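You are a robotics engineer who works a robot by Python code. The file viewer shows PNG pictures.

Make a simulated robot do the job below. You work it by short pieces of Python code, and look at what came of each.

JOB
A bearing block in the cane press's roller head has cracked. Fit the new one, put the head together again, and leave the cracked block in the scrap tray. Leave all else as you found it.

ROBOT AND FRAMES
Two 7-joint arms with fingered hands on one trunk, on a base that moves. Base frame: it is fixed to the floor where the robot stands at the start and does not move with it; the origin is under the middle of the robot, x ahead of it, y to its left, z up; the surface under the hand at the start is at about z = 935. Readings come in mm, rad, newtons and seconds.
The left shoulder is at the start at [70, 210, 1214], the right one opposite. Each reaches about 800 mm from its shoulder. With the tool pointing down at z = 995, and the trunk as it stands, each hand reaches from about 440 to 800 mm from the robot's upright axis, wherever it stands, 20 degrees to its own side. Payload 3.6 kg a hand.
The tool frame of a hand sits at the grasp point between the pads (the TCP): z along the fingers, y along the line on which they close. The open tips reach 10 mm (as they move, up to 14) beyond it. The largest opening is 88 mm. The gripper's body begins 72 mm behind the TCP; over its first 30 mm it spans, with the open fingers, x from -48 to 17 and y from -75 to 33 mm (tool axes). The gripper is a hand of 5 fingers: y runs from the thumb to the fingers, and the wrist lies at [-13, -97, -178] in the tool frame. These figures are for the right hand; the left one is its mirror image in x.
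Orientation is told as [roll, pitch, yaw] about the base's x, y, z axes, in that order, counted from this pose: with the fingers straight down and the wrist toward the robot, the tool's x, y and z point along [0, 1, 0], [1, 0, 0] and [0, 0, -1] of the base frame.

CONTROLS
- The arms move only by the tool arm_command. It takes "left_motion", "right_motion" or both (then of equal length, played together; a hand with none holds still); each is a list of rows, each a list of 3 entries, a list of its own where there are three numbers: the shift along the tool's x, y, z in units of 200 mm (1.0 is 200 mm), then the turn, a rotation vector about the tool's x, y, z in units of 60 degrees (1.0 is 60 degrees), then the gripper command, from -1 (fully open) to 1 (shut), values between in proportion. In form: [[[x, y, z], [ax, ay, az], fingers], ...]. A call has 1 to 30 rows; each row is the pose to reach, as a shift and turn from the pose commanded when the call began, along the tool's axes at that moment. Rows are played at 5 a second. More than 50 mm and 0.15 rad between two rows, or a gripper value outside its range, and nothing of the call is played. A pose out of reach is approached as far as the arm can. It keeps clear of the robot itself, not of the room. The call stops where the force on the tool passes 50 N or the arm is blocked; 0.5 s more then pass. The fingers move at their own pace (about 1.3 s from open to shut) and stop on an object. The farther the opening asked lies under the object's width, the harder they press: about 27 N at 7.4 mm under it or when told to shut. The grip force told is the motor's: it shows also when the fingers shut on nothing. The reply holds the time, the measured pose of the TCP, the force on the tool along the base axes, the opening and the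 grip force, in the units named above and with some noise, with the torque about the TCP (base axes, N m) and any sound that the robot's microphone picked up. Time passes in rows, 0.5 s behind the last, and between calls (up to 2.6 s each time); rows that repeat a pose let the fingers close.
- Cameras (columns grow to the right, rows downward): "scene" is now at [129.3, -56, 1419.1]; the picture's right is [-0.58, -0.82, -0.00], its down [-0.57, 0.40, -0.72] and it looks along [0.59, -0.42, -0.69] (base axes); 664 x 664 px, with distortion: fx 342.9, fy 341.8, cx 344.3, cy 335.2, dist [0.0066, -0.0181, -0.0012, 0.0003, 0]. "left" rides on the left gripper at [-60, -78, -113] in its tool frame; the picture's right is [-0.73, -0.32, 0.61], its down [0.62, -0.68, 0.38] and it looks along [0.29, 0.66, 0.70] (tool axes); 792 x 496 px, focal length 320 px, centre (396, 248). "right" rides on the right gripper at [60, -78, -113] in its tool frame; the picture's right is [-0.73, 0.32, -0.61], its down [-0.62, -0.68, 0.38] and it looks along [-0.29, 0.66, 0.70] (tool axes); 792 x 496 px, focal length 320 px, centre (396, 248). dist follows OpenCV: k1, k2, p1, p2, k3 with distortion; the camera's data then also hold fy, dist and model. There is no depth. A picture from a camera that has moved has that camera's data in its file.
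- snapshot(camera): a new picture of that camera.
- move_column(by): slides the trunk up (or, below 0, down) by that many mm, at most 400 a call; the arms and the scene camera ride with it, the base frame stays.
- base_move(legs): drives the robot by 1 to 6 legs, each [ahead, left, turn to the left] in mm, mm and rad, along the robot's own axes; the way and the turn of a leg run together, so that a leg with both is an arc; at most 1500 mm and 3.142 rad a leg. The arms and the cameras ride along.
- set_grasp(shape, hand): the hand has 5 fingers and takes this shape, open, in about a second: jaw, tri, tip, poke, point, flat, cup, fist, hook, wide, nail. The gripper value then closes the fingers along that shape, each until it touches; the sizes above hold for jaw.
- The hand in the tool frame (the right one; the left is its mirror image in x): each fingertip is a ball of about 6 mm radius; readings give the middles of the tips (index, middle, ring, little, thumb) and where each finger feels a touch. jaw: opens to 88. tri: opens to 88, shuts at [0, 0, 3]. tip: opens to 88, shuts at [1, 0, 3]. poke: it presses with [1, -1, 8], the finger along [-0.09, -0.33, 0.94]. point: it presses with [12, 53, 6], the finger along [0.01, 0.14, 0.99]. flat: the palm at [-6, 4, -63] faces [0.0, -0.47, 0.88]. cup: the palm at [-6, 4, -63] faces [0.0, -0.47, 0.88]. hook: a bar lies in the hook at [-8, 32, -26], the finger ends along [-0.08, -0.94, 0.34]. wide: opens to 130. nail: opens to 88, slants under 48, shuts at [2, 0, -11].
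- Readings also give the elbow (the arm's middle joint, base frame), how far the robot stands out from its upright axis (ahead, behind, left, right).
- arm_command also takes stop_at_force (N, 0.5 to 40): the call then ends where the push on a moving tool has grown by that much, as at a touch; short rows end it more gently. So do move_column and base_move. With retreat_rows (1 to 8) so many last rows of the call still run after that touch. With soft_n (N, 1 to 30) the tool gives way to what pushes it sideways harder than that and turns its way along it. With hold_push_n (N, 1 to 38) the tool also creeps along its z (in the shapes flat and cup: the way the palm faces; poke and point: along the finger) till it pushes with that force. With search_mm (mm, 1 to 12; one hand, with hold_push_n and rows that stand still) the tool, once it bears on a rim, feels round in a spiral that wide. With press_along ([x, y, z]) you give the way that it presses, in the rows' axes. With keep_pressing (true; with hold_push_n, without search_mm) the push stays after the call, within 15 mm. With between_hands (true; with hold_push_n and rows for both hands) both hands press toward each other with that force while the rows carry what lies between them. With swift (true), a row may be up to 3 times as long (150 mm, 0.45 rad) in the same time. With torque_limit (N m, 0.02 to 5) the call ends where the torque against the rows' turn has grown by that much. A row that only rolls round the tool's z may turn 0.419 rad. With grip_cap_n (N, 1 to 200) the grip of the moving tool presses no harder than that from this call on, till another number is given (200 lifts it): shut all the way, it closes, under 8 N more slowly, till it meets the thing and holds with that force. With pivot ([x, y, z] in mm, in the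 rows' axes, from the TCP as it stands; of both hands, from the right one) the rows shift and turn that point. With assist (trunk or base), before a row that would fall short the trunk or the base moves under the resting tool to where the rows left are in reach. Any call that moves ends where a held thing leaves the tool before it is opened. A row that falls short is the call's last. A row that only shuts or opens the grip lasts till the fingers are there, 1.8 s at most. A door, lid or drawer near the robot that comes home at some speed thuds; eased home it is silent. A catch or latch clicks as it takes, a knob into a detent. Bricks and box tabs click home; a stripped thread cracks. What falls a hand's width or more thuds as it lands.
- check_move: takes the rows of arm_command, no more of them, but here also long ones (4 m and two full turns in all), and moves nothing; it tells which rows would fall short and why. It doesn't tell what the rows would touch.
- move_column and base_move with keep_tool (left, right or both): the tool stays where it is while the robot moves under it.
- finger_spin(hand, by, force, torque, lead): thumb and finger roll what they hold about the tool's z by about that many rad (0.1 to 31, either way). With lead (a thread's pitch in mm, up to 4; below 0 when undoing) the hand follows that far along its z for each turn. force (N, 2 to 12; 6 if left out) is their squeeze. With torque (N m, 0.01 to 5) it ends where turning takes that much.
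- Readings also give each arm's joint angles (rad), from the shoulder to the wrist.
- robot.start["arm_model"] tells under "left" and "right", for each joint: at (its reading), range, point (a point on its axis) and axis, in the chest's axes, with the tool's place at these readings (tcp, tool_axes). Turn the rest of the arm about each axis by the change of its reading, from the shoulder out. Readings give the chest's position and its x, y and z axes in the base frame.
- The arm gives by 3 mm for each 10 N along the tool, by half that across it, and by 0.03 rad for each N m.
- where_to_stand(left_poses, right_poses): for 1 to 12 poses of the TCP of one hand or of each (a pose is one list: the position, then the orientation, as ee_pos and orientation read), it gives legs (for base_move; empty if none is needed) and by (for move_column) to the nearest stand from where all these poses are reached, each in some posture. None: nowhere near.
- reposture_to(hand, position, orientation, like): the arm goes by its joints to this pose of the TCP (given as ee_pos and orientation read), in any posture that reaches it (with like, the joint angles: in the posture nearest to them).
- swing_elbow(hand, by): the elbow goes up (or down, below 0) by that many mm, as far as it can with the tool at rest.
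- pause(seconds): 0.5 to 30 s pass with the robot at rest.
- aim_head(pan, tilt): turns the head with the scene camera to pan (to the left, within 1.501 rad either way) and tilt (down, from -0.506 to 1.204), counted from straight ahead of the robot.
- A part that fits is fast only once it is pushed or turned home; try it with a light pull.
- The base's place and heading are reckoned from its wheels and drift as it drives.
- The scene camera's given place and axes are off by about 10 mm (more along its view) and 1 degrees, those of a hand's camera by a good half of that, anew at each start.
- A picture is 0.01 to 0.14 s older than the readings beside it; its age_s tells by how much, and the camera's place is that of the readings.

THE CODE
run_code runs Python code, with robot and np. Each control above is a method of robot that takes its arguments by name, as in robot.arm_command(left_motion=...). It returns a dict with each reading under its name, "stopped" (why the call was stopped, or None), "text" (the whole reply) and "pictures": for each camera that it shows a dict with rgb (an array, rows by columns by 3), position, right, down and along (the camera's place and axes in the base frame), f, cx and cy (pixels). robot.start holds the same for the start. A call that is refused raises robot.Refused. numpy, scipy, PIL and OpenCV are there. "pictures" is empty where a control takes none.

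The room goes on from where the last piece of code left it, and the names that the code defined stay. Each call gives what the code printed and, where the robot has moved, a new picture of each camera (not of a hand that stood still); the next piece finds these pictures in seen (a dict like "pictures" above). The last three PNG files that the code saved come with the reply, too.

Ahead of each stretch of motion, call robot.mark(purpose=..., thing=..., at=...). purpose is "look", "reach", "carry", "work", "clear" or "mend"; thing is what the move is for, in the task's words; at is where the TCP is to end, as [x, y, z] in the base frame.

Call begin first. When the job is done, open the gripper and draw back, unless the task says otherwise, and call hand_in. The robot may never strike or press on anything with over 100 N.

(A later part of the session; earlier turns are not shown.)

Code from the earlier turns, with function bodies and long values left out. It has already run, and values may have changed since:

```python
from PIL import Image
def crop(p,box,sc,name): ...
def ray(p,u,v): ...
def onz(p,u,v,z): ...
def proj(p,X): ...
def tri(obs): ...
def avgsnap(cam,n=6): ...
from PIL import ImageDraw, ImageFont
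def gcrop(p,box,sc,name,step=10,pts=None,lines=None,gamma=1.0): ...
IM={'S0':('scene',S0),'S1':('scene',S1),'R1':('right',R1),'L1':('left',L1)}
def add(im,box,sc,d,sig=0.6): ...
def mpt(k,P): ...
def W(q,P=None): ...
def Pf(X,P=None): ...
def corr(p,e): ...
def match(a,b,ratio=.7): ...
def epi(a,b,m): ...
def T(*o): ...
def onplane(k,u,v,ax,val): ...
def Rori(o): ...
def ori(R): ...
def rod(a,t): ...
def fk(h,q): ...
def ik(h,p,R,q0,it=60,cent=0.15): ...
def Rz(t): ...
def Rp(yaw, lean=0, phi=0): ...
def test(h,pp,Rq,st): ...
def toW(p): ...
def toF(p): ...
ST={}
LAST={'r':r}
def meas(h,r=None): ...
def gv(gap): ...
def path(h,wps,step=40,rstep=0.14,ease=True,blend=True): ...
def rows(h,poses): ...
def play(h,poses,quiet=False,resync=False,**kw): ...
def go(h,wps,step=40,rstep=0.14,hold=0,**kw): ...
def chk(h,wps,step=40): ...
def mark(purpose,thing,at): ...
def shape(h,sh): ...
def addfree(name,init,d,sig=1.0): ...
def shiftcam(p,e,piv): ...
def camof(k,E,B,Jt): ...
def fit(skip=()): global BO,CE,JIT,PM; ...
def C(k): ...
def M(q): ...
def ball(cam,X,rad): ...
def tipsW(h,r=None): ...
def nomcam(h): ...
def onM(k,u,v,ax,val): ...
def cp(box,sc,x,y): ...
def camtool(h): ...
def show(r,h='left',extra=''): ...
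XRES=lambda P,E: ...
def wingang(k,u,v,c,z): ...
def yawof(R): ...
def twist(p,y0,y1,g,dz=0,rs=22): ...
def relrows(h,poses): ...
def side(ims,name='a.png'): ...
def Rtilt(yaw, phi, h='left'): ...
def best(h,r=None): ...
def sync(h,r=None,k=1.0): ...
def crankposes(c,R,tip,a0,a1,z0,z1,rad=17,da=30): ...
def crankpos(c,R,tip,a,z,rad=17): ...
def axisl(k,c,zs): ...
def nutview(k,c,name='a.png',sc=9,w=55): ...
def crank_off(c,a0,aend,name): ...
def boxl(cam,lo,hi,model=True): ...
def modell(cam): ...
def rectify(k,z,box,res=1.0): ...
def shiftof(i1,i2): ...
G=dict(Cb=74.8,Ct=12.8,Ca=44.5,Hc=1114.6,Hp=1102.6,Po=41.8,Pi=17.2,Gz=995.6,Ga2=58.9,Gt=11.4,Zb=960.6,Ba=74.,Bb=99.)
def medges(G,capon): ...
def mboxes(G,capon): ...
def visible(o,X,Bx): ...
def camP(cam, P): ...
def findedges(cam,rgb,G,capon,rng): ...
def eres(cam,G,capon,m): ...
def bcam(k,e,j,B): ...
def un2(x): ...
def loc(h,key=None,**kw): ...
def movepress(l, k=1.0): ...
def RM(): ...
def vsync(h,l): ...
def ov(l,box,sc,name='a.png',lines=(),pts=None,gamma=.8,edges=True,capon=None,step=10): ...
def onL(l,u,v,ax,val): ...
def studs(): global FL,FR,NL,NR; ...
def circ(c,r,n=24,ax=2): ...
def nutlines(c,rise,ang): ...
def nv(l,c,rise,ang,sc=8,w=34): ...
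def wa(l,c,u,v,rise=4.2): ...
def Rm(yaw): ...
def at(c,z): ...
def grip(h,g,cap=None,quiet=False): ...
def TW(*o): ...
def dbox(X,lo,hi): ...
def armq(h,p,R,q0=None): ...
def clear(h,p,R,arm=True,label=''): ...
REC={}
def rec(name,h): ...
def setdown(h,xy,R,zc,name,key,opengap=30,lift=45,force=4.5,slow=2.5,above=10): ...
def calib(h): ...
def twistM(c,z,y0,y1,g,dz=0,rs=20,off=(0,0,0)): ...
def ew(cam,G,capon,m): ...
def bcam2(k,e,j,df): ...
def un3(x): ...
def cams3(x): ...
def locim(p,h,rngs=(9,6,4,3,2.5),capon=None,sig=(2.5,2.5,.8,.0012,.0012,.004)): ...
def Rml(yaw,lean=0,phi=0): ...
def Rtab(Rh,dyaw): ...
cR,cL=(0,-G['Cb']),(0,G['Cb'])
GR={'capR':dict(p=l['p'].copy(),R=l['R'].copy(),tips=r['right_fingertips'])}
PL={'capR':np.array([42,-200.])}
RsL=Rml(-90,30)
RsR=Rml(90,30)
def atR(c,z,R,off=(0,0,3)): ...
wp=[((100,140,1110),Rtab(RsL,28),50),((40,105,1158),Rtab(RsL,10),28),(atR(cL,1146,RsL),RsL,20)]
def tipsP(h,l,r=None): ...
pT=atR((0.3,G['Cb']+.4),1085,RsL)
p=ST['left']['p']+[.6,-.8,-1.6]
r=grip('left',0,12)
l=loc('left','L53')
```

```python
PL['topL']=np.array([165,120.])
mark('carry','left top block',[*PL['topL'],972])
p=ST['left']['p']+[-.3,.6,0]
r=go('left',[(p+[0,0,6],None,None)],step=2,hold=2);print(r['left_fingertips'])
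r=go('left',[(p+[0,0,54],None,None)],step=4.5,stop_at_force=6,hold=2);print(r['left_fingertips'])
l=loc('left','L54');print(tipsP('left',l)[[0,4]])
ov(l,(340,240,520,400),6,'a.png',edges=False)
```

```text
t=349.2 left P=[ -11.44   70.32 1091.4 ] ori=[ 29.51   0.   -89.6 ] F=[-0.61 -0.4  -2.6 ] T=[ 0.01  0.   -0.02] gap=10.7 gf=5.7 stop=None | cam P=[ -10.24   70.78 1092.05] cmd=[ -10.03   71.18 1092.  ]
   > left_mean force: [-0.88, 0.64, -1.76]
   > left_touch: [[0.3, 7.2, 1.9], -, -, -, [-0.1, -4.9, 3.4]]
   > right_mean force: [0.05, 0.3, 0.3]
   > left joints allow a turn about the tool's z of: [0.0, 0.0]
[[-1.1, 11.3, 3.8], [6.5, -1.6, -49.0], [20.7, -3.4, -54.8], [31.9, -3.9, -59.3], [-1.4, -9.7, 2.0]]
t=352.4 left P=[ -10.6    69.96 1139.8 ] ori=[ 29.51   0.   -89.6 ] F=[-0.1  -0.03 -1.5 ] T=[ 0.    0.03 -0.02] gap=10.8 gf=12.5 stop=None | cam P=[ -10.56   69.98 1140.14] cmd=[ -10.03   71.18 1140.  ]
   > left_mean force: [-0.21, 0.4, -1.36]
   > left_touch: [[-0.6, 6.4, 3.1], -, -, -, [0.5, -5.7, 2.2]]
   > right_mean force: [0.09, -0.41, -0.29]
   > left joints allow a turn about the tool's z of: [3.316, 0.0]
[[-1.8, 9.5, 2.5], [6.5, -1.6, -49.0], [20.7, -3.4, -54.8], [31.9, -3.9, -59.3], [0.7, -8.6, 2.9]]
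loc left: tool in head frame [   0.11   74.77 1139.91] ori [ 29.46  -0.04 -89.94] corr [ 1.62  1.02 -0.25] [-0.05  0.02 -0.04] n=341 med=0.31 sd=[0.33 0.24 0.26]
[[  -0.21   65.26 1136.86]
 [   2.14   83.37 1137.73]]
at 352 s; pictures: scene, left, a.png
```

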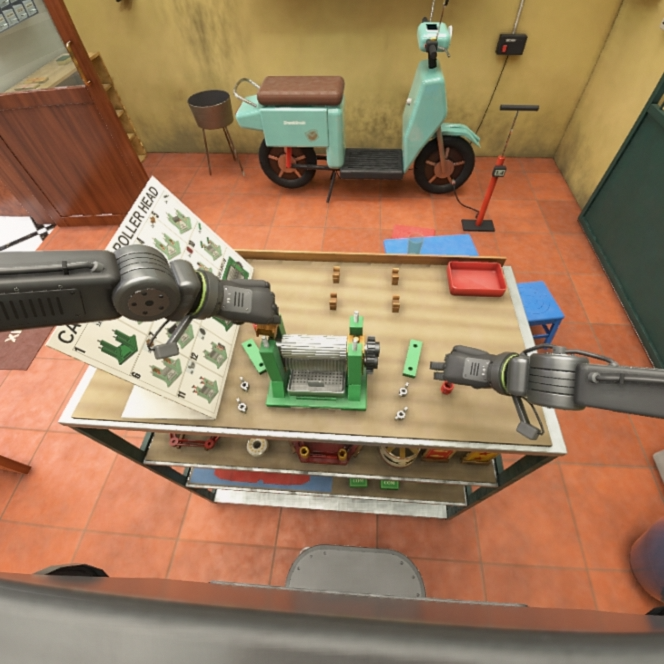

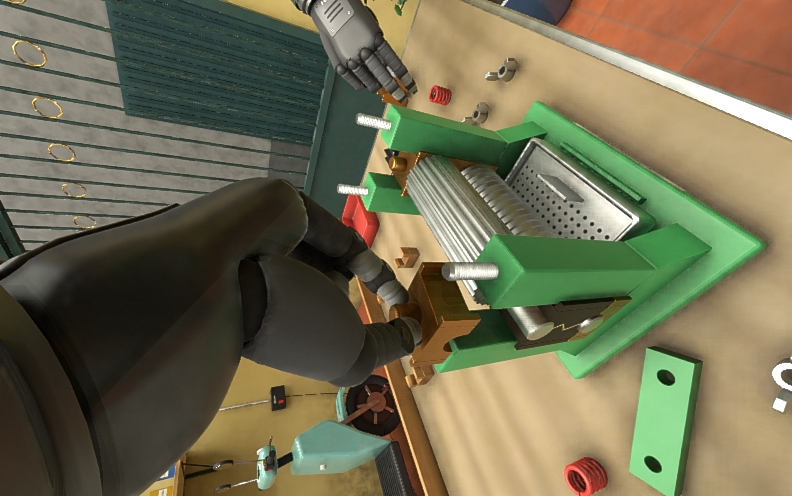

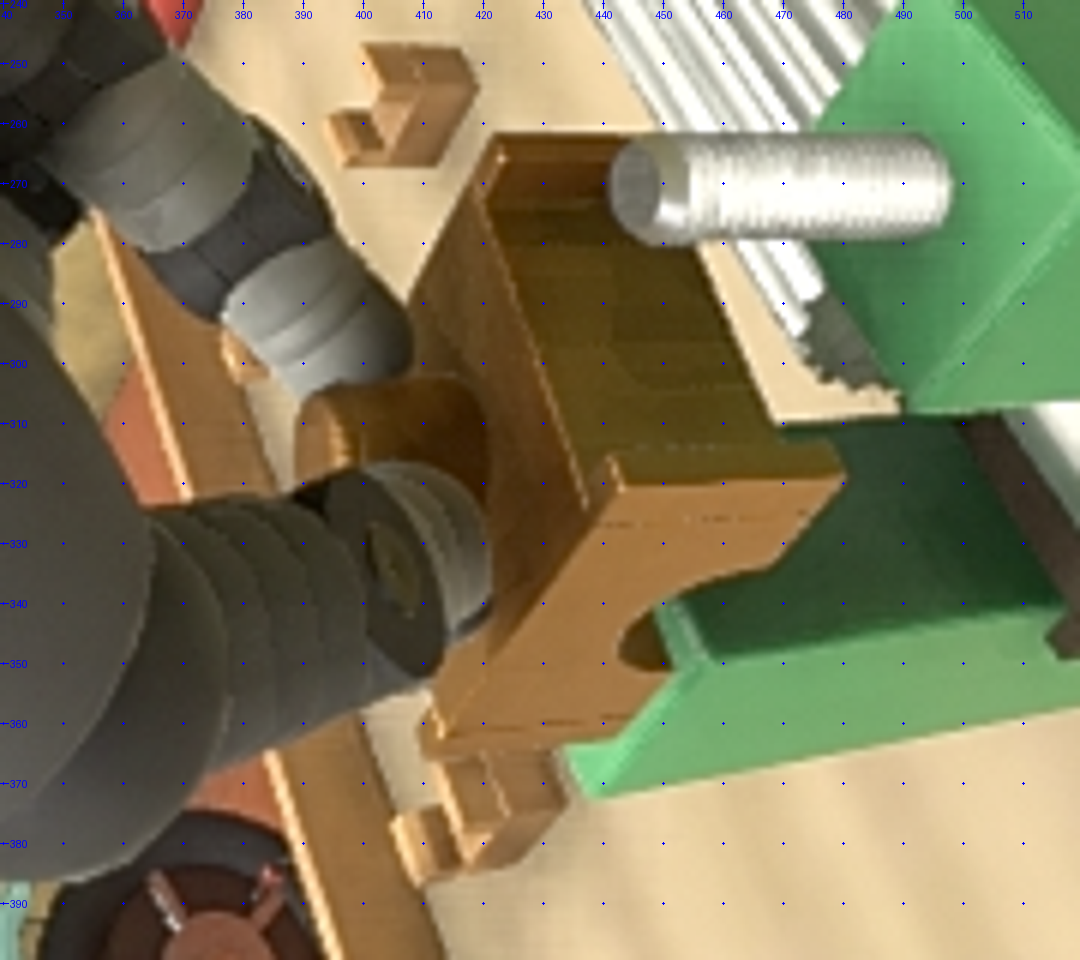

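```python
PL['topL']=np.array([168,130.]);Rt=Rtab(RsL,30)
clear('left',(*PL['topL'],972),Rt);clear('left',(*PL['topL'],1060),Rt)
p=ST['left']['p']
r=go('left',[(p+[0,8,14],None,None),(p+[30,50,22],Rtab(RsL,8),None),((PL['topL'][0]-10,PL['topL'][1]+5,1100),Rt,None),((*PL['topL'],984),Rt,None)],step=30,rstep=.1);print(r['left_fingertips'])
IM['L55']=('left',avgsnap('left',1))
r=setdown('left',PL['topL'],Rt,971,'left top block','topL',opengap=26,lift=50)
IM['L56']=('left',avgsnap('left',1))
mark('reach','right top block',atR(cR,1085,RsR))
sync('right');shape('right','tip')
wp=[((-28,-235,1110),Rtab(RsR,-8),50),((-15,-120,1158),RsR,28),(atR(cR,1146,RsR),RsR,20)];chk('right',wp)
r=go('right',wp,step=45)
l=loc('right','R21');vsync('right',l)
r=go('right',[(atR(cR,1102,RsR),RsR,17)],step=10,stop_at_force=5);print(r['right_fingertips'])
l=loc('right','R22');print(tipsP('right',l)[[0,4]])
ov(l,(320,210,500,390),6,'a.png',lines=[circ([0,-G['Cb'],1089],5.5),circ([0,-G['Cb'],1077.2],6.5)],edges=False)
```

```text
sheet 56(#6) head 33(#7) table 48(#6) ikerr 0.0 margin 0.41 elbow [-159.  249. 1321.]
 sheet 78(#15) head 35(#7) table 136(#6) ikerr 0.0 margin 0.76 elbow [-184.  297. 1342.]
t=356.4 left P=[166.45 128.99 982.1 ] ori=[ 29.74   0.   -59.64] F=[-0.31  0.32 -1.6 ] T=[-0.01 -0.01 -0.02] gap=10.8 gf=11.9 stop=None | cam P=[166.53 130.63 982.79] cmd=[168. 130. 984.]
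   > left_touch: [[-2.0, 7.4, 3.3], -, -, -, [-0.8, -4.4, 1.5]]
   > left joints allow a turn about the tool's z of: [0.0, 0.0]
[[-1.8, 9.5, 2.5], [6.5, -1.6, -49.0], [20.7, -3.4, -54.8], [31.9, -3.9, -59.3], [-1.6, -9.0, 1.4]]
t=358.5 left P=[166.91 128.19 974.1 ] ori=[ 29.85   0.   -59.75] F=[-0.66  0.11 -1.3 ] T=[ 0.   -0.01  0.04] gap=10.8 gf=12.0 stop=stopped in row 8 (left hand): the force on the tool changed by as much as was asked; the commanded pose now lies on the row's line, as far along as the tool got | cam P=[167.21 129.72 973.91] cmd=[167.06 128.95 974.  ]
   > left_touch: [[-0.6, 6.4, 3.2], -, -, -, [-1.3, -5.2, 1.8]]
   > left joints allow a turn about the tool's z of: [0.0, 0.0]
   > stopped in row 8 (left hand): the force on the tool changed by as much as was asked; the commanded pose now lies on the row's line, as far along as the tool got
[[1.6, 48.9, 2.0], [-8.4, -3.3, -36.4], [-21.5, -5.9, -45.9], [-29.9, -6.1, -52.3], [-0.5, -49.6, 0.9]] 82.6
every row is in reach
right fingertips at the last pose, as now bent (base frame): [[501.0, -208.0, 1149.0], [475.0, -255.0, 1187.0], [480.0, -259.0, 1202.0], [484.0, -262.0, 1212.0], [472.0, -303.0, 1151.0]]
t=365.0 right P=[ -10.74  -77.86 1151.4 ] ori=[-29.79  -0.    90.82] F=[-0.36  1.14 -0.7 ] T=[ 0.02 -0.04  0.  ] gap=17.4 gf=0.0 stop=None | cam P=[ -10.79  -77.89 1152.61] cmd=[  -9.18  -78.76 1148.6 ]
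   > right joints allow a turn about the tool's z of: [1.745, -0.349]
loc right: tool in head frame [  -2.04  -73.39 1152.16] ori [-29.89  -0.15  90.11] corr [ 1.21  0.4  -0.48] [0.06 0.03 0.07] n=268 med=0.47 sd=[0.37 0.27 0.29]
t=367.6 right P=[ -10.27  -80.34 1105.  ] ori=[-29.91   0.    90.82] F=[-0.36  1.14 -0.6 ] T=[-0.01 -0.03 -0.02] gap=15.3 gf=0.1 stop=None | cam P=[  -8.05  -79.41 1104.16] cmd=[  -9.18  -78.76 1104.6 ]
   > right joints allow a turn about the tool's z of: [1.92, -0.349]
[[-0.7, 14.7, 3.7], [-7.3, -3.0, -40.3], [-21.1, -6.1, -47.0], [-29.9, -6.1, -52.3], [1.0, -15.3, 2.4]]
loc right: tool in head frame [  -0.87  -75.31 1104.17] ori [-29.93  -0.04  90.11] corr [-0.47  0.18 -0.01] [ 0.07  0.04 -0.02] n=258 med=0.66 sd=[0.35 0.27 0.26]
[[   1.56  -60.61 1101.32]
 [  -0.51  -90.61 1101.58]]
at 368 s; pictures: scene, right, left, a.png
```

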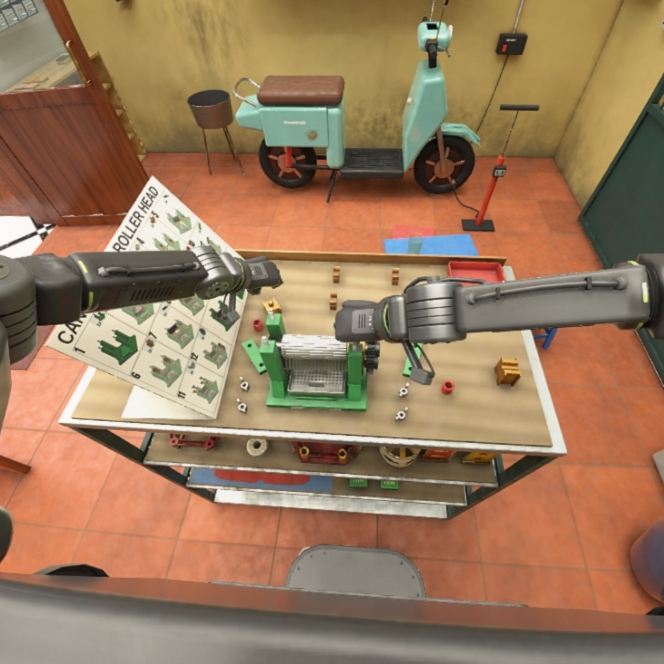

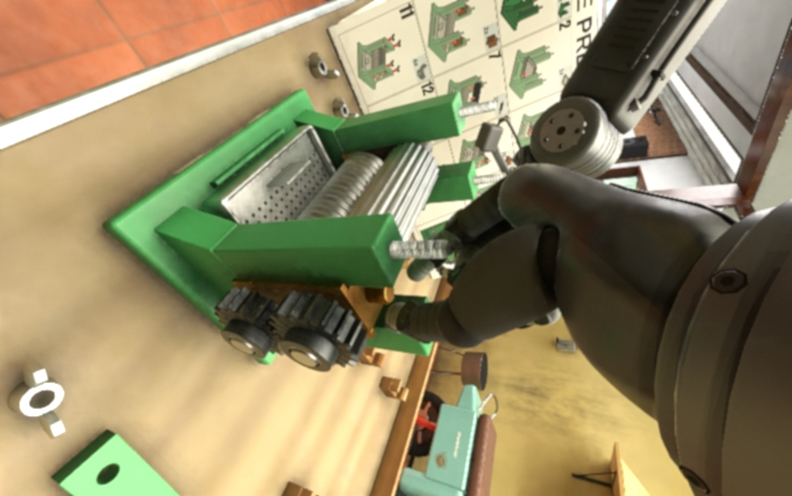

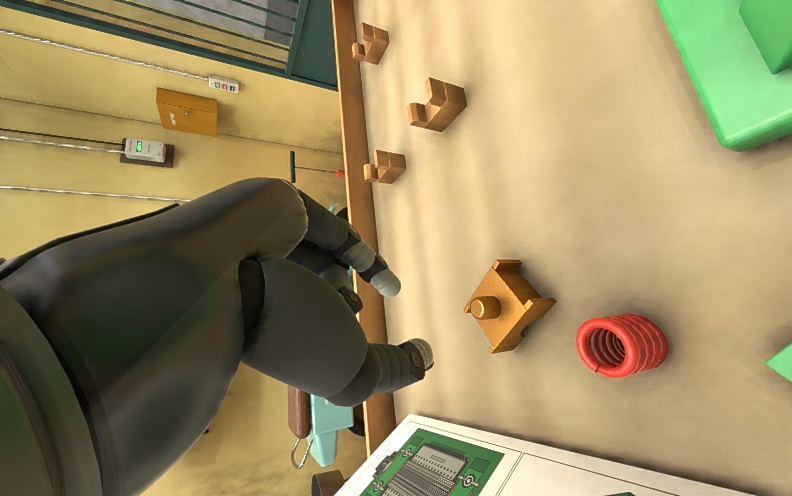

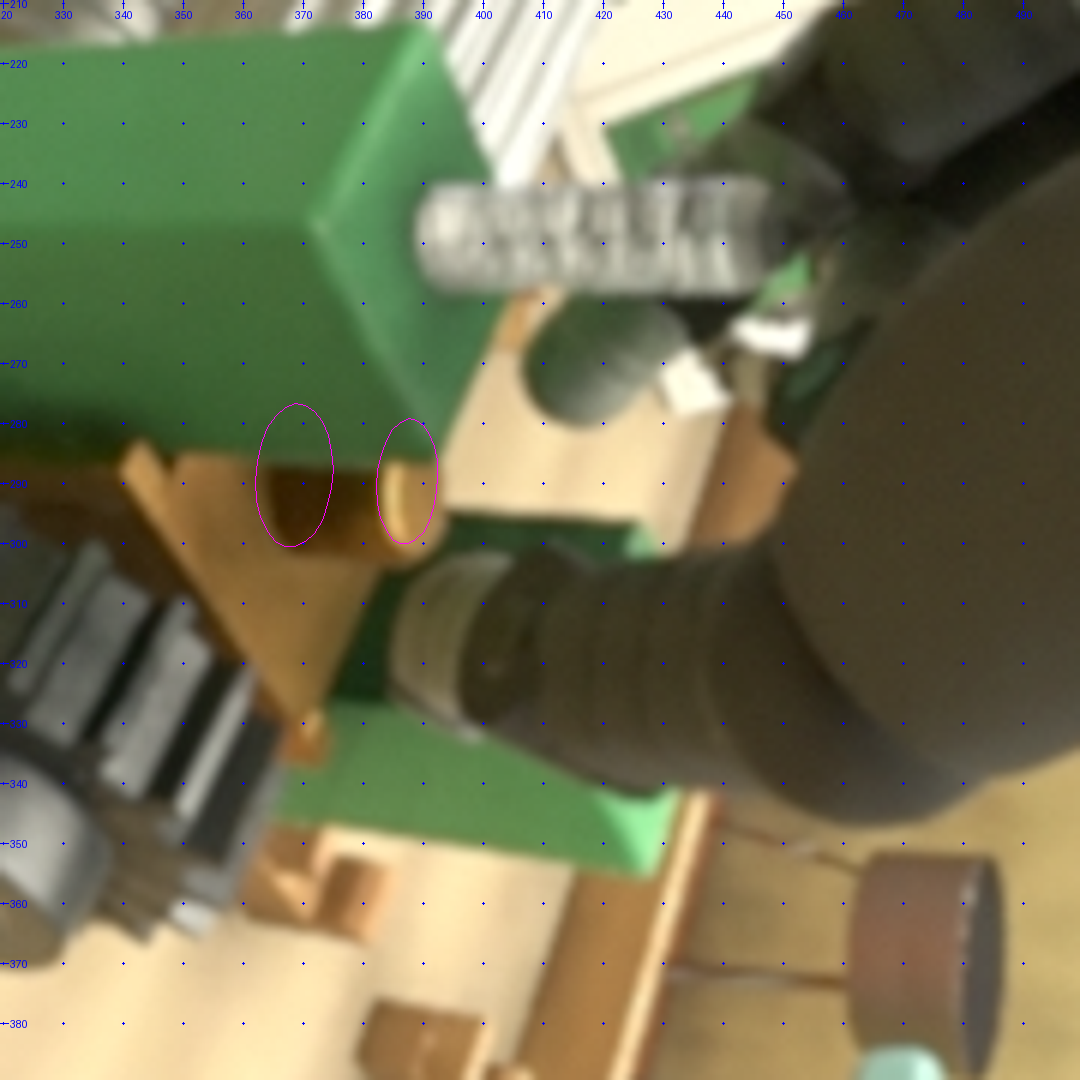

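```python
vsync('right',l)
cT=(0,-G['Cb']-.3)
r=go('right',[(atR(cT,1097,RsR),RsR,15),(atR(cT,1084.8,RsR),RsR,15)],step=3,stop_at_force=5);print(r['right_fingertips'])
l=loc('right','R23');print(tipsP('right',l)[[0,4]])
ov(l,(340,230,480,370),7,'a.png',edges=False)
```

```text
t=369.8 right P=[ -10.11  -80.18 1088.5 ] ori=[-30.48   0.11  90.3 ] F=[-0.04 -0.22  3.  ] T=[ 0.07 -0.02  0.02] gap=13.6 gf=0.1 stop=None | cam P=[  -9.53  -79.5  1087.59] cmd=[  -9.18  -79.06 1087.4 ]
   > right_touch: [[2.9, 17.6, 6.3], -, -, -, -]
   > right joints allow a turn about the tool's z of: [2.094, -0.349]
[[0.8, 12.3, 2.9], [-7.3, -3.0, -40.3], [-21.1, -6.1, -47.0], [-29.9, -6.1, -52.3], [0.4, -14.7, 2.8]]
loc right: tool in head frame [  -1.37  -75.65 1088.35] ori [-30.36  -0.11  89.59] corr [ 0.48 -0.1   0.67] [ 0.08  0.02 -0.02] n=235 med=0.78 sd=[0.35 0.27 0.26]
[[  -0.51  -63.35 1085.47]
 [  -0.41  -90.35 1085.71]]
at 370 s; pictures: scene, right, a.png
```

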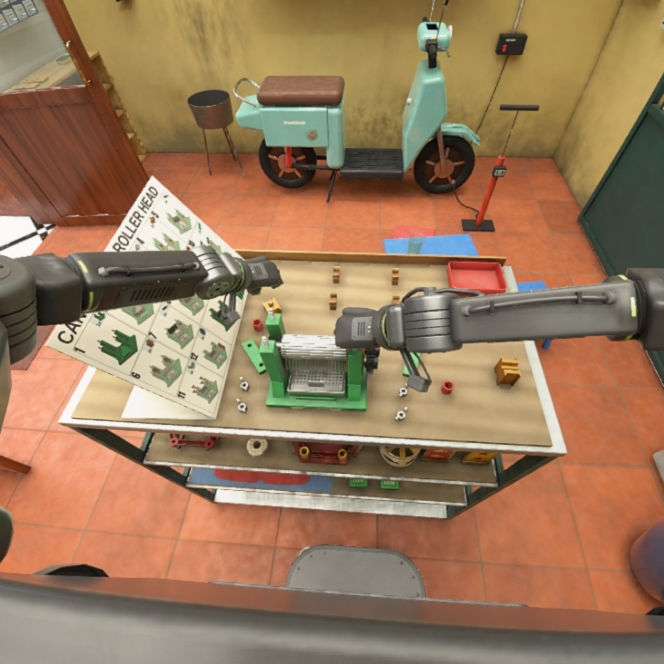

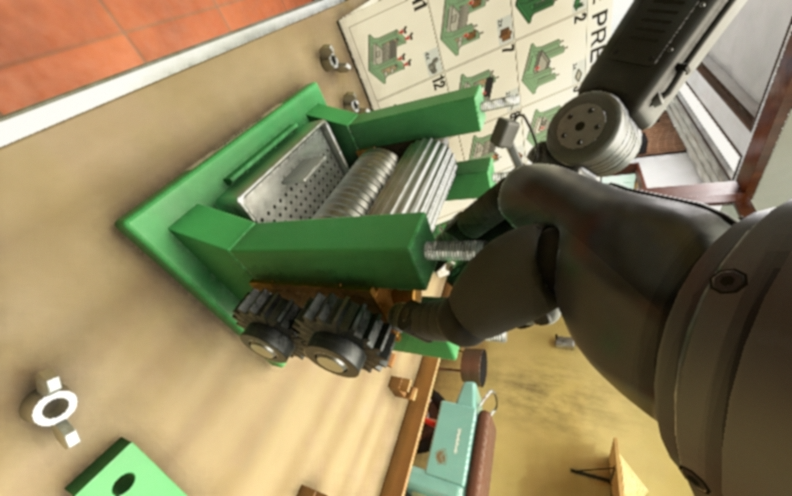

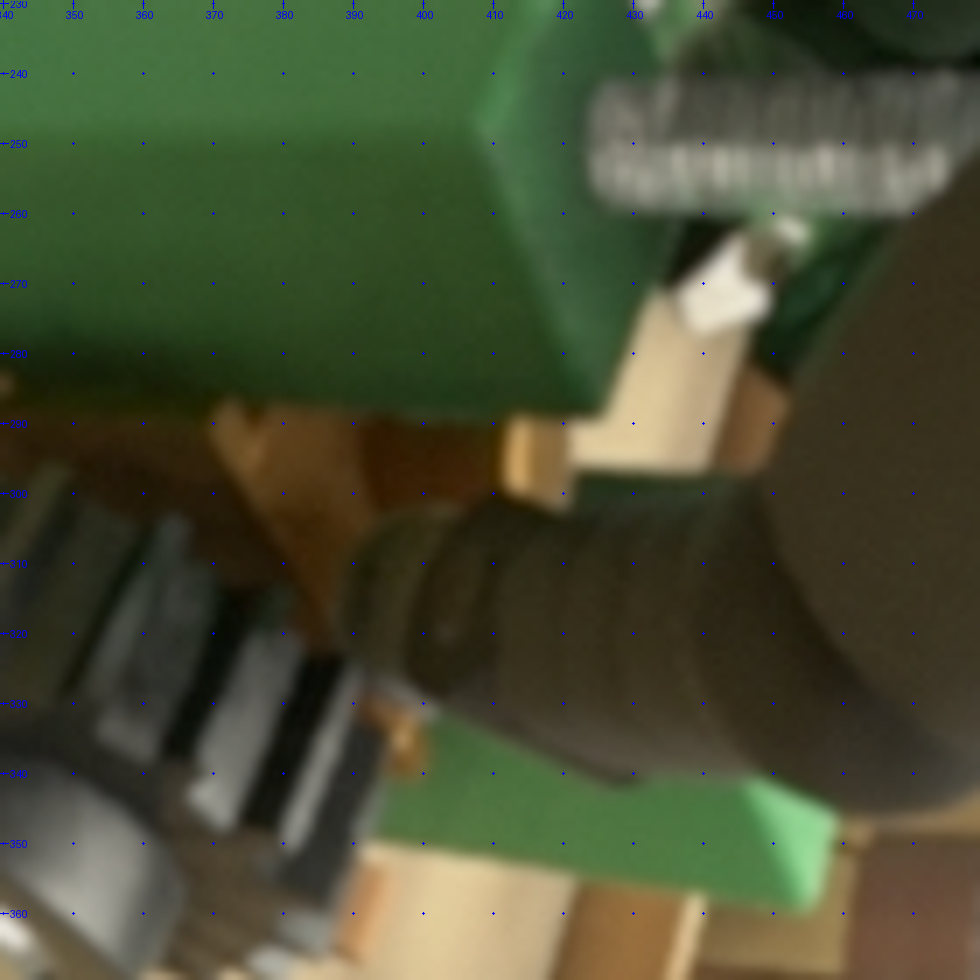

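```python
r=grip('right',0,12)
l=loc('right','R24');print(tipsP('right',l)[[0,4]]);GR['topR']=dict(p=l['p'].copy(),R=l['R'].copy(),tips=r['right_fingertips'])
PL['topR']=np.array([55,-275.])
mark('carry','right top block',[*PL['topR'],972])
p=ST['right']['p']
r=go('right',[(p+[0,0,5],None,None)],step=2.5,quiet=True)
r=go('right',[(p+[0,0,53],None,None)],step=4.5,stop_at_force=6,hold=2);print(r['right_fingertips'])
l=loc('right','R25');ov(l,(300,220,480,380),6,'a.png',edges=False)
```

```text
t=371.1 right P=[  -9.85  -79.37 1088.9 ] ori=[-30.48   0.    90.3 ] F=[0.17 0.47 2.8 ] T=[ 0.04  0.   -0.02] gap=5.7 gf=9.4 stop=None | cam P=[  -9.51  -78.91 1087.72] cmd=[  -9.18  -79.06 1087.4 ]
   > left_mean force: [0.09, 0.25, -0.12]
   > right_mean force: [-0.16, -0.35, 2.96]
   > right_touch: [[1.0, 5.8, 4.4], -, -, -, [-0.9, -7.2, 2.9]]
   > right joints allow a turn about the tool's z of: [2.094, -0.349]
[[0.6, 8.2, 4.0], [-7.0, -3.7, -45.1], [-19.8, -5.7, -52.2], [-30.2, -7.3, -56.3], [0.6, -10.9, 3.2]]
loc right: tool in head frame [  -1.25  -74.88 1088.34] ori [-30.34  -0.16  89.53] corr [0.49 0.17 0.52] [ 0.11  0.04 -0.08] n=241 med=0.75 sd=[0.36 0.26 0.26]
[[   0.32  -66.68 1084.61]
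 [  -0.24  -85.78 1085.25]]
t=375.8 right P=[  -9.81  -80.82 1140.  ] ori=[-30.42   0.11  90.3 ] F=[-0.07  1.55 -1.9 ] T=[-0.02 -0.02  0.  ] gap=4.3 gf=11.4 stop=None | cam P=[  -9.25  -78.83 1140.62] cmd=[  -9.18  -79.06 1140.4 ]
   > left_mean force: [-0.08, 0.16, 0.27]
   > right_mean force: [-0.01, 0.0, -1.44]
   > right_touch: [[-0.2, 6.2, 4.1], -, -, -, [-1.5, -5.6, 2.8]]
   > right joints allow a turn about the tool's z of: [1.222, -0.349]
[[1.1, 9.5, 3.8], [-6.6, -1.3, -49.1], [-20.9, -3.8, -55.1], [-31.3, -4.5, -59.8], [-0.3, -9.9, 3.8]]
loc right: tool in head frame [  -1.35  -75.48 1139.6 ] ori [-30.3   -0.11  89.55] corr [ 0.37 -0.66 -0.95] [0.07 0.09 0.02] n=244 med=0.59 sd=[0.37 0.27 0.29]
at 376 s; pictures: scene, right, a.png
```

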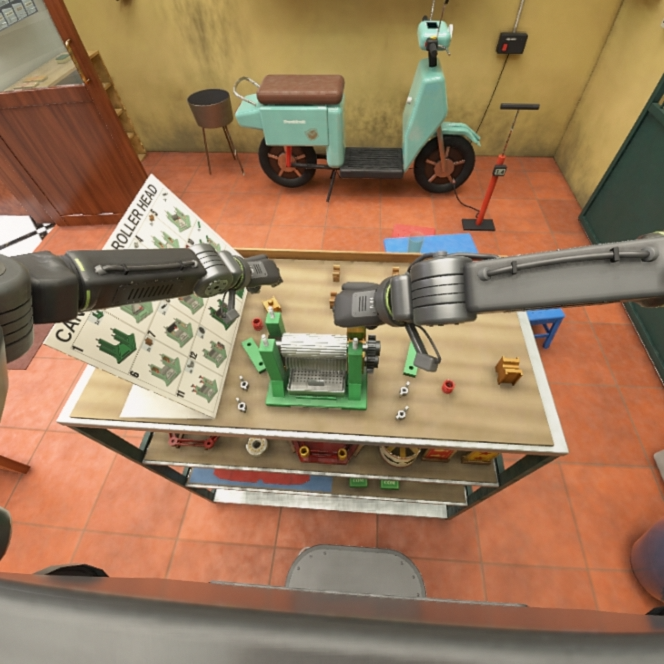

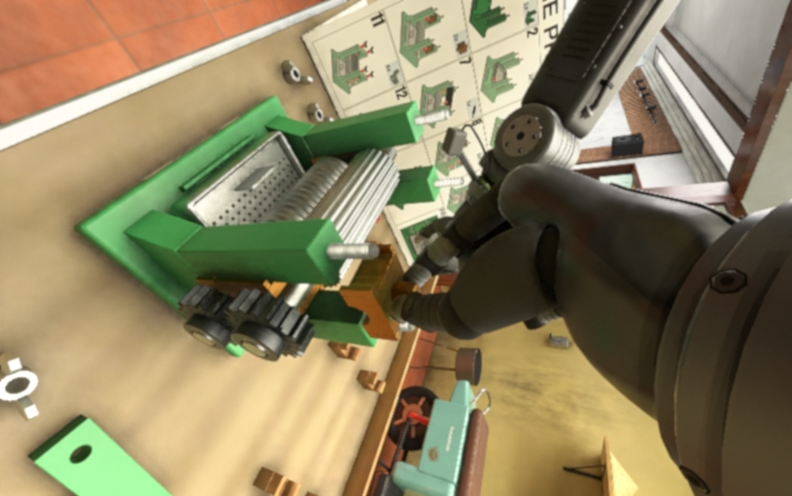

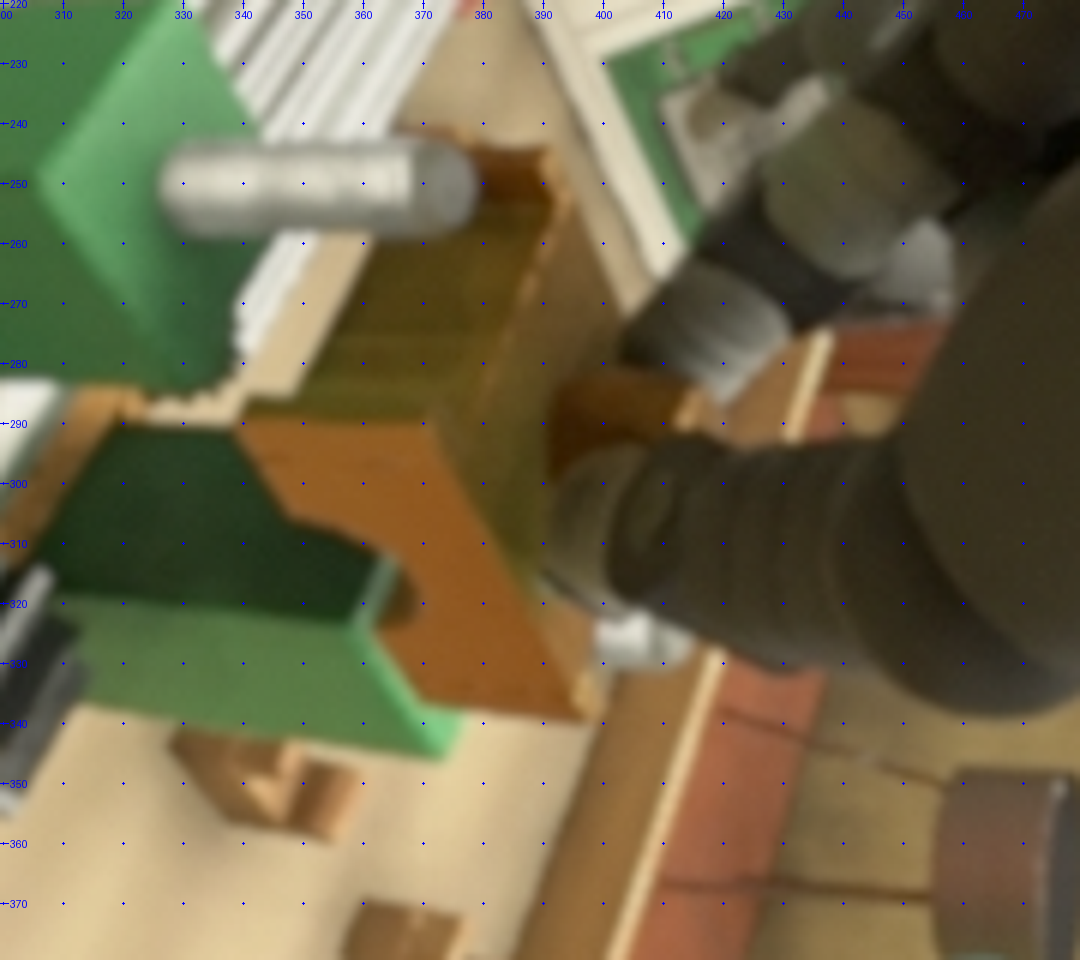

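```python
mark('carry','right top block',[55,-275,972])
RtR=Rtab(RsR,-10)
p=ST['right']['p']
r=go('right',[(p+[0,-30,12],None,None),(p+[20,-90,8],None,None),((52,-260,1060),RtR,None),((55,-275,1000),RtR,None),((55,-275,986),RtR,None)],step=35)
print(r['stopped'])
```

```text
t=379.3 right P=[  53.43 -277.3   986.  ] ori=[-30.19   0.4   80.51] F=[ 0.33  0.94 -1.3 ] T=[-0.02 -0.01 -0.03] gap=4.3 gf=12.3 stop=None | cam P=[  54.33 -276.95  985.89] cmd=[  55. -275.  986.]
   > right_touch: [[0.1, 6.4, 3.6], -, -, -, [-0.4, -6.2, 2.9]]
   > right joints allow a turn about the tool's z of: [2.094, -0.175]
None
at 379 s; pictures: scene, right
```

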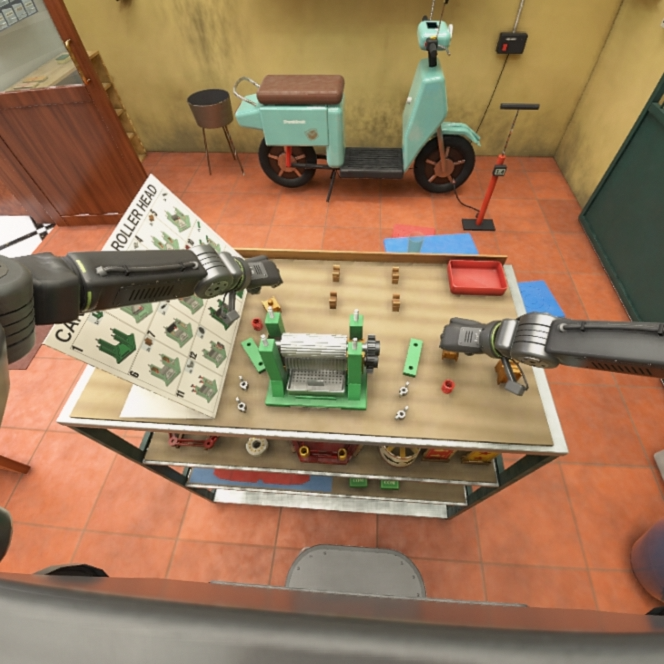

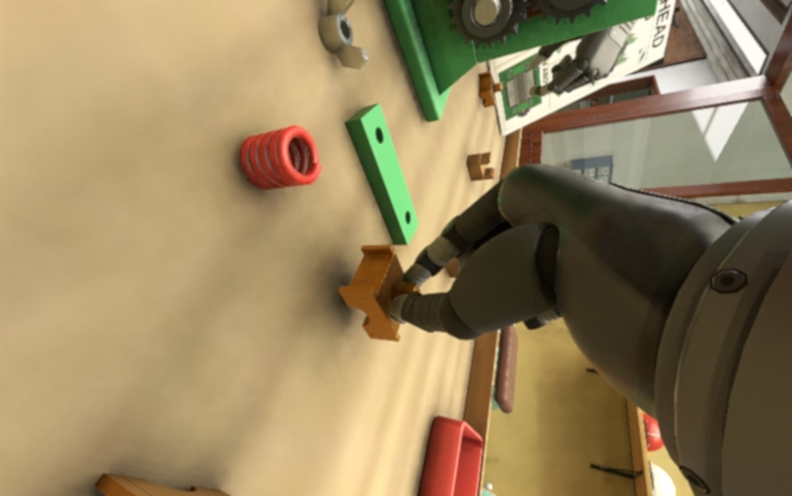

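```python
r=setdown('right',(55,-275),RtR,972,'right top block','topR',opengap=26,lift=50)
print(REC['topR'])
for k in REC: print(k,REC[k]['p'],REC[k]['h'],np.degrees(ori(REC[k]['R'])))
for k in GR: print(k,GR[k])
```

```text
t=381.6 right P=[  54.44 -277.19  973.5 ] ori=[-30.19   0.29  80.51] F=[-0.9  -0.81  0.  ] T=[ 0.03 -0.02 -0.01] gap=4.3 gf=11.9 stop=stopped in row 9 (right hand): the force on the tool changed by as much as was asked; the commanded pose now lies on the row's line, as far along as the tool got | cam P=[  56.44 -277.68  972.91] cmd=[  55.44 -277.44  973.21]
   > right_touch: [[-0.2, 4.7, 3.7], -, -, -, [-0.1, -5.8, 3.3]]
   > right joints allow a turn about the tool's z of: [0.0, -0.175]
   > stopped in row 9 (right hand): the force on the tool changed by as much as was asked; the commanded pose now lies on the row's line, as far along as the tool got
{'p': array([  55.44, -277.44,  973.21]), 'R': array([[-0.85,  0.17,  0.5 ],
       [ 0.14,  0.99, -0.09],
       [-0.5 , -0.  , -0.86]]), 'h': 'right', 'best': (array([  55.44, -277.44,  973.21]), array([[-0.85,  0.17,  0.5 ],
       [ 0.14,  0.99, -0.09],
       [-0.5 , -0.  , -0.86]]))}
nutFL [-40.48 147.88 953.32] left [ -0.11  -0.25 -45.26]
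nutNL [-91.53 143.62 952.91] left [ -0.08   0.07 -45.03]
nutNR [ -89.99 -174.67  954.9 ] right [ 0.01  0.07 54.94]
nutFR [ -38.81 -178.39  955.72] right [-0.04 -0.36 55.  ]
capR [  42.93 -199.94  955.41] right [-9.87 -0.47 75.77]
capL [ 33.25 138.98 956.53] left [  9.82   0.25 -52.69]
sprL [109.56 150.74 961.95] left [ 30.14   0.07 -54.75]
sprR [ -28.96 -265.01  963.19] right [-30.35   0.08  80.52]
topL [167.06 128.95 974.  ] left [ 29.89  -0.06 -59.54]
topR [  55.44 -277.44  973.21] right [-30.28   0.18  80.39]
capR {'p': array([  -0.3 ,  -74.89, 1112.57]), 'R': array([[-0.98, -0.  ,  0.18],
       [-0.  ,  1.  ,  0.  ],
       [-0.18,  0.  , -0.98]]), 'tips': [[7.9, 17.4, 2.3], [-6.8, 17.5, 2.6], [-21.1, -5.1, -53.2], [-30.4, -6.0, -57.6], [0.2, -15.8, 1.3]]}
capL {'p': array([   0.82,   74.06, 1113.08]), 'R': array([[ 0.99, -0.  ,  0.17],
       [-0.  , -1.  ,  0.  ],
       [ 0.17, -0.01, -0.99]]), 'tips': [[-7.4, 15.1, 3.5], [6.2, 16.8, 3.0], [21.1, -6.0, -50.3], [30.8, -6.4, -55.2], [-0.1, -17.6, 2.1]]}
sprL {'p': array([  -1.14,   74.59, 1095.78]), 'R': array([[ 0.87,  0.  ,  0.5 ],
       [-0.  , -1.  ,  0.  ],
       [ 0.5 , -0.  , -0.87]]), 'tips': [[-7.5, 13.2, 3.4], [7.4, 13.5, 3.1], [20.6, -5.9, -51.0], [29.5, -6.3, -56.2], [-0.2, -15.2, 2.3]]}
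sprR {'p': array([  -1.42,  -75.4 , 1097.03]), 'R': array([[-0.86,  0.  ,  0.5 ],
       [ 0.  ,  1.  , -0.  ],
       [-0.5 , -0.  , -0.86]]), 'tips': [[7.9, 11.5, 4.1], [-7.6, 12.9, 3.6], [-21.3, -6.0, -51.5], [-29.9, -7.2, -56.3], [0.3, -15.3, 2.0]]}
topL {'p': array([  -1.6 ,   75.16, 1087.75]), 'R': array([[ 0.87,  0.  ,  0.49],
       [ 0.  , -1.  ,  0.  ],
       [ 0.49,  0.  , -0.87]]), 'tips': [[-1.5, 8.5, 2.3], [6.5, -1.6, -49.0], [21.0, -5.7, -53.2], [31.0, -5.0, -58.3], [-0.3, -10.7, 1.8]]}
topR {'p': array([  -1.25,  -74.88, 1088.34]), 'R': array([[-0.86,  0.01,  0.51],
       [ 0.01,  1.  , -0.  ],
       [-0.51,  0.  , -0.86]]), 'tips': [[0.6, 8.2, 4.0], [-7.0, -3.7, -45.1], [-19.8, -5.7, -52.2], [-30.2, -7.3, -56.3], [0.6, -10.9, 3.2]]}
at 385 s; pictures: scene, right
```

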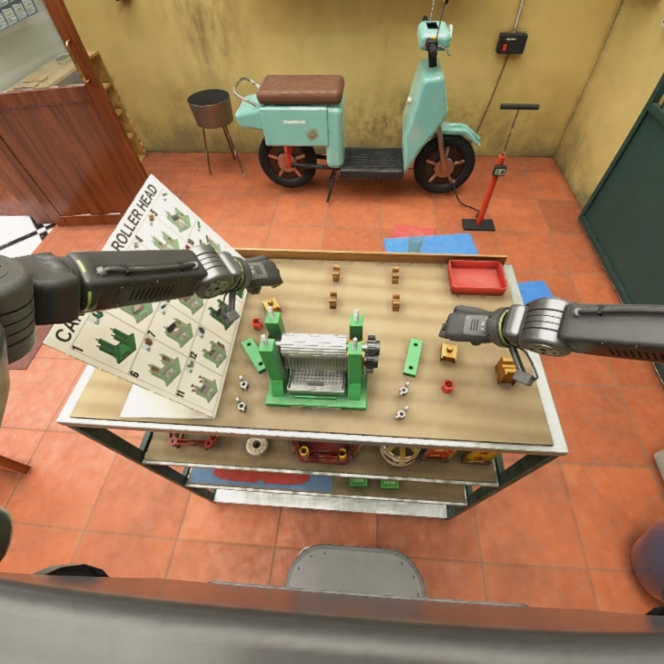

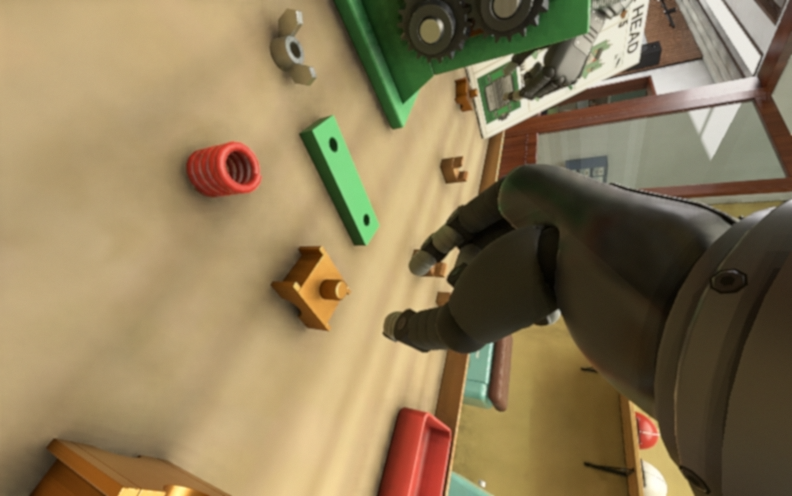

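```python
ps=avgsnap('scene',8); IM['S5']=('scene',ps)
gcrop(ps,(240,250,520,430),4.5,'a.png',step=10)
pr=avgsnap('right',6); IM['R26']=('right',pr)
# contact sheet
keys=['R1','R2','R3','R13','R16','R17','R19','R20','R22','R24','R25','L17','L19','L21','L22','L56']
W_=Image.new('RGB',(396*4,248*4))
for i,k in enumerate(keys):
    im=Image.fromarray(IM[k][1]['rgb']).resize((396,248));ImageDraw.Draw(im).text((3,3),k,fill=(255,0,0));W_.paste(im,(396*(i%4),248*(i//4)))
W_.save('b.png')
```

```text
at 385 s; pictures: a.png, b.png
```

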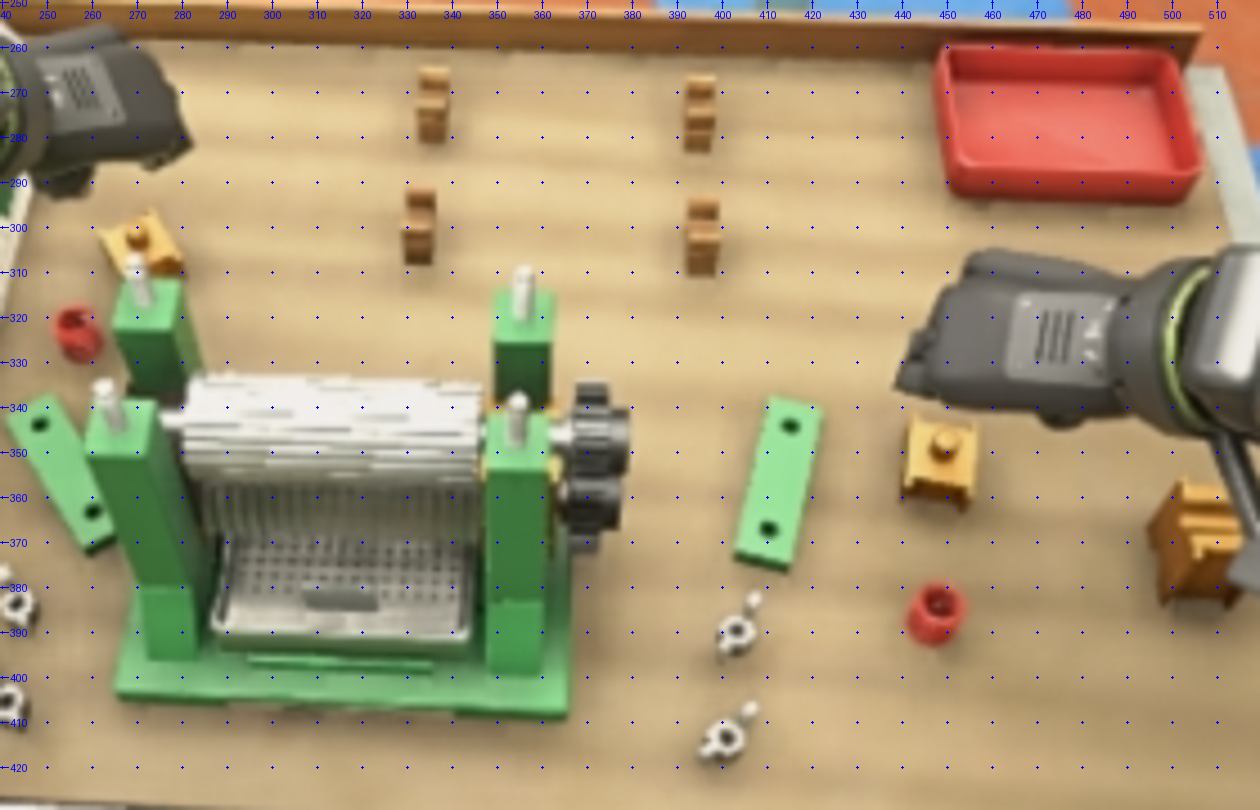

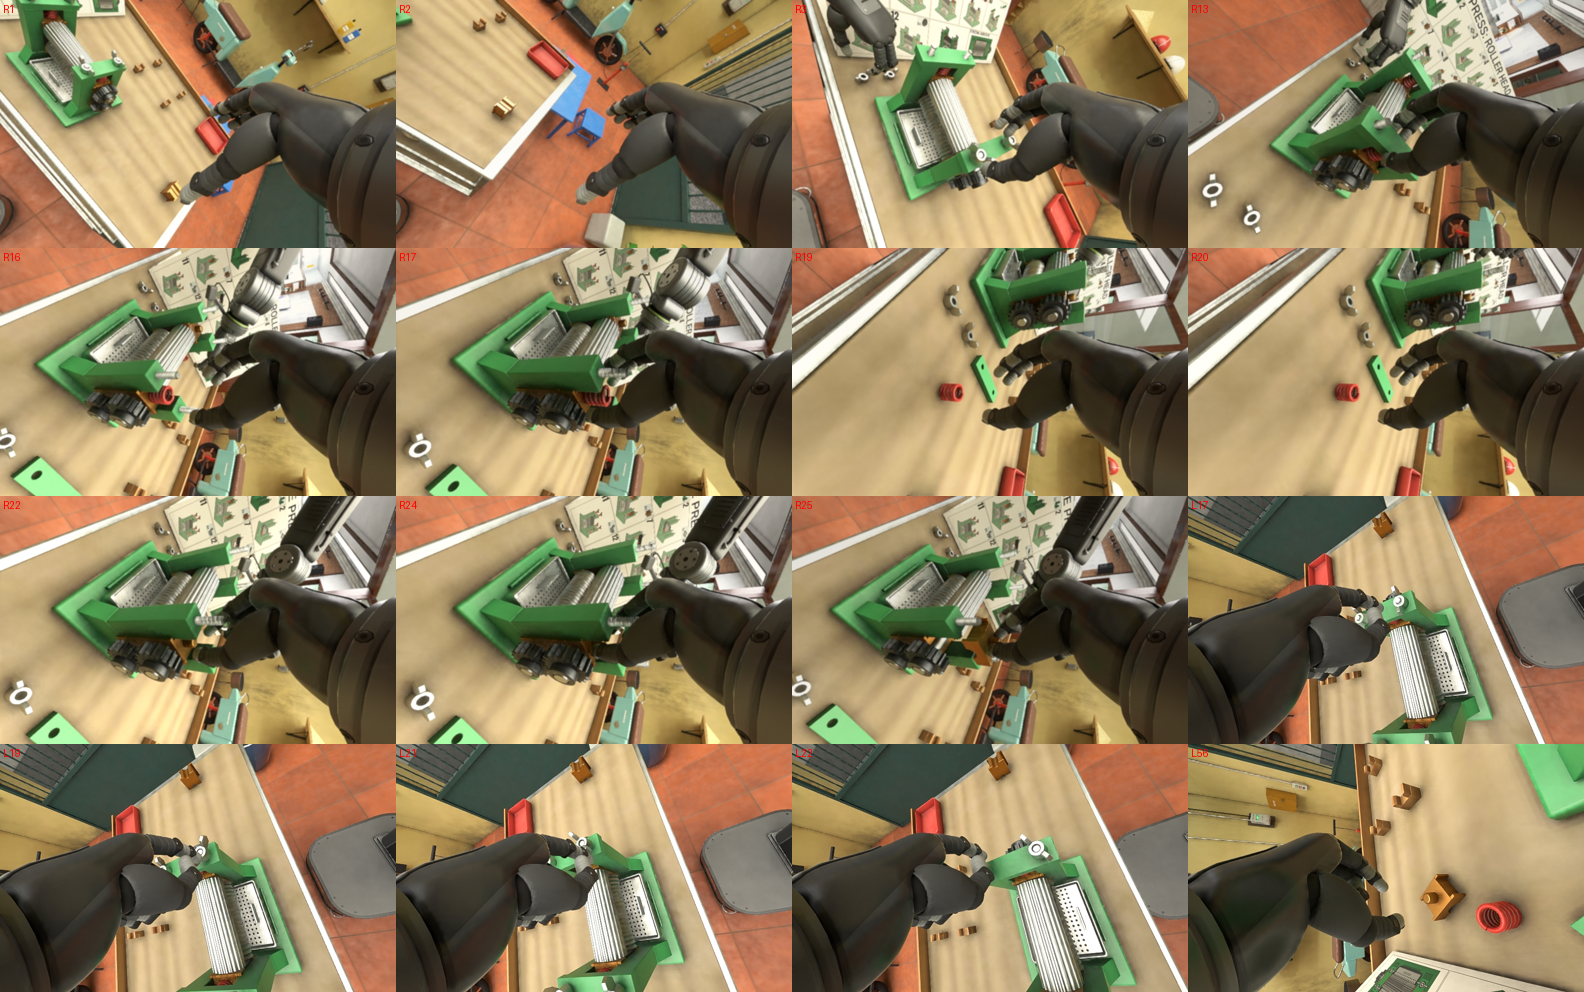

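```python
a=gcrop(IM['R20'][1],(380,0,600,170),5,None,step=0,gamma=.6)
b=gcrop(IM['R25'][1],(160,220,400,400),5,None,step=0,gamma=.6)
a.save('a.png');b.save('b.png')
keys=['L%d'%i for i in range(1,17)]
W_=Image.new('RGB',(396*4,248*4))
for i,k in enumerate(keys):
    im=Image.fromarray(IM[k][1]['rgb']).resize((396,248));ImageDraw.Draw(im).text((3,3),k,fill=(255,0,0));W_.paste(im,(396*(i%4),248*(i//4)))
W_.save('c.png')
```

```text
at 385 s; pictures: a.png, b.png, c.png
```

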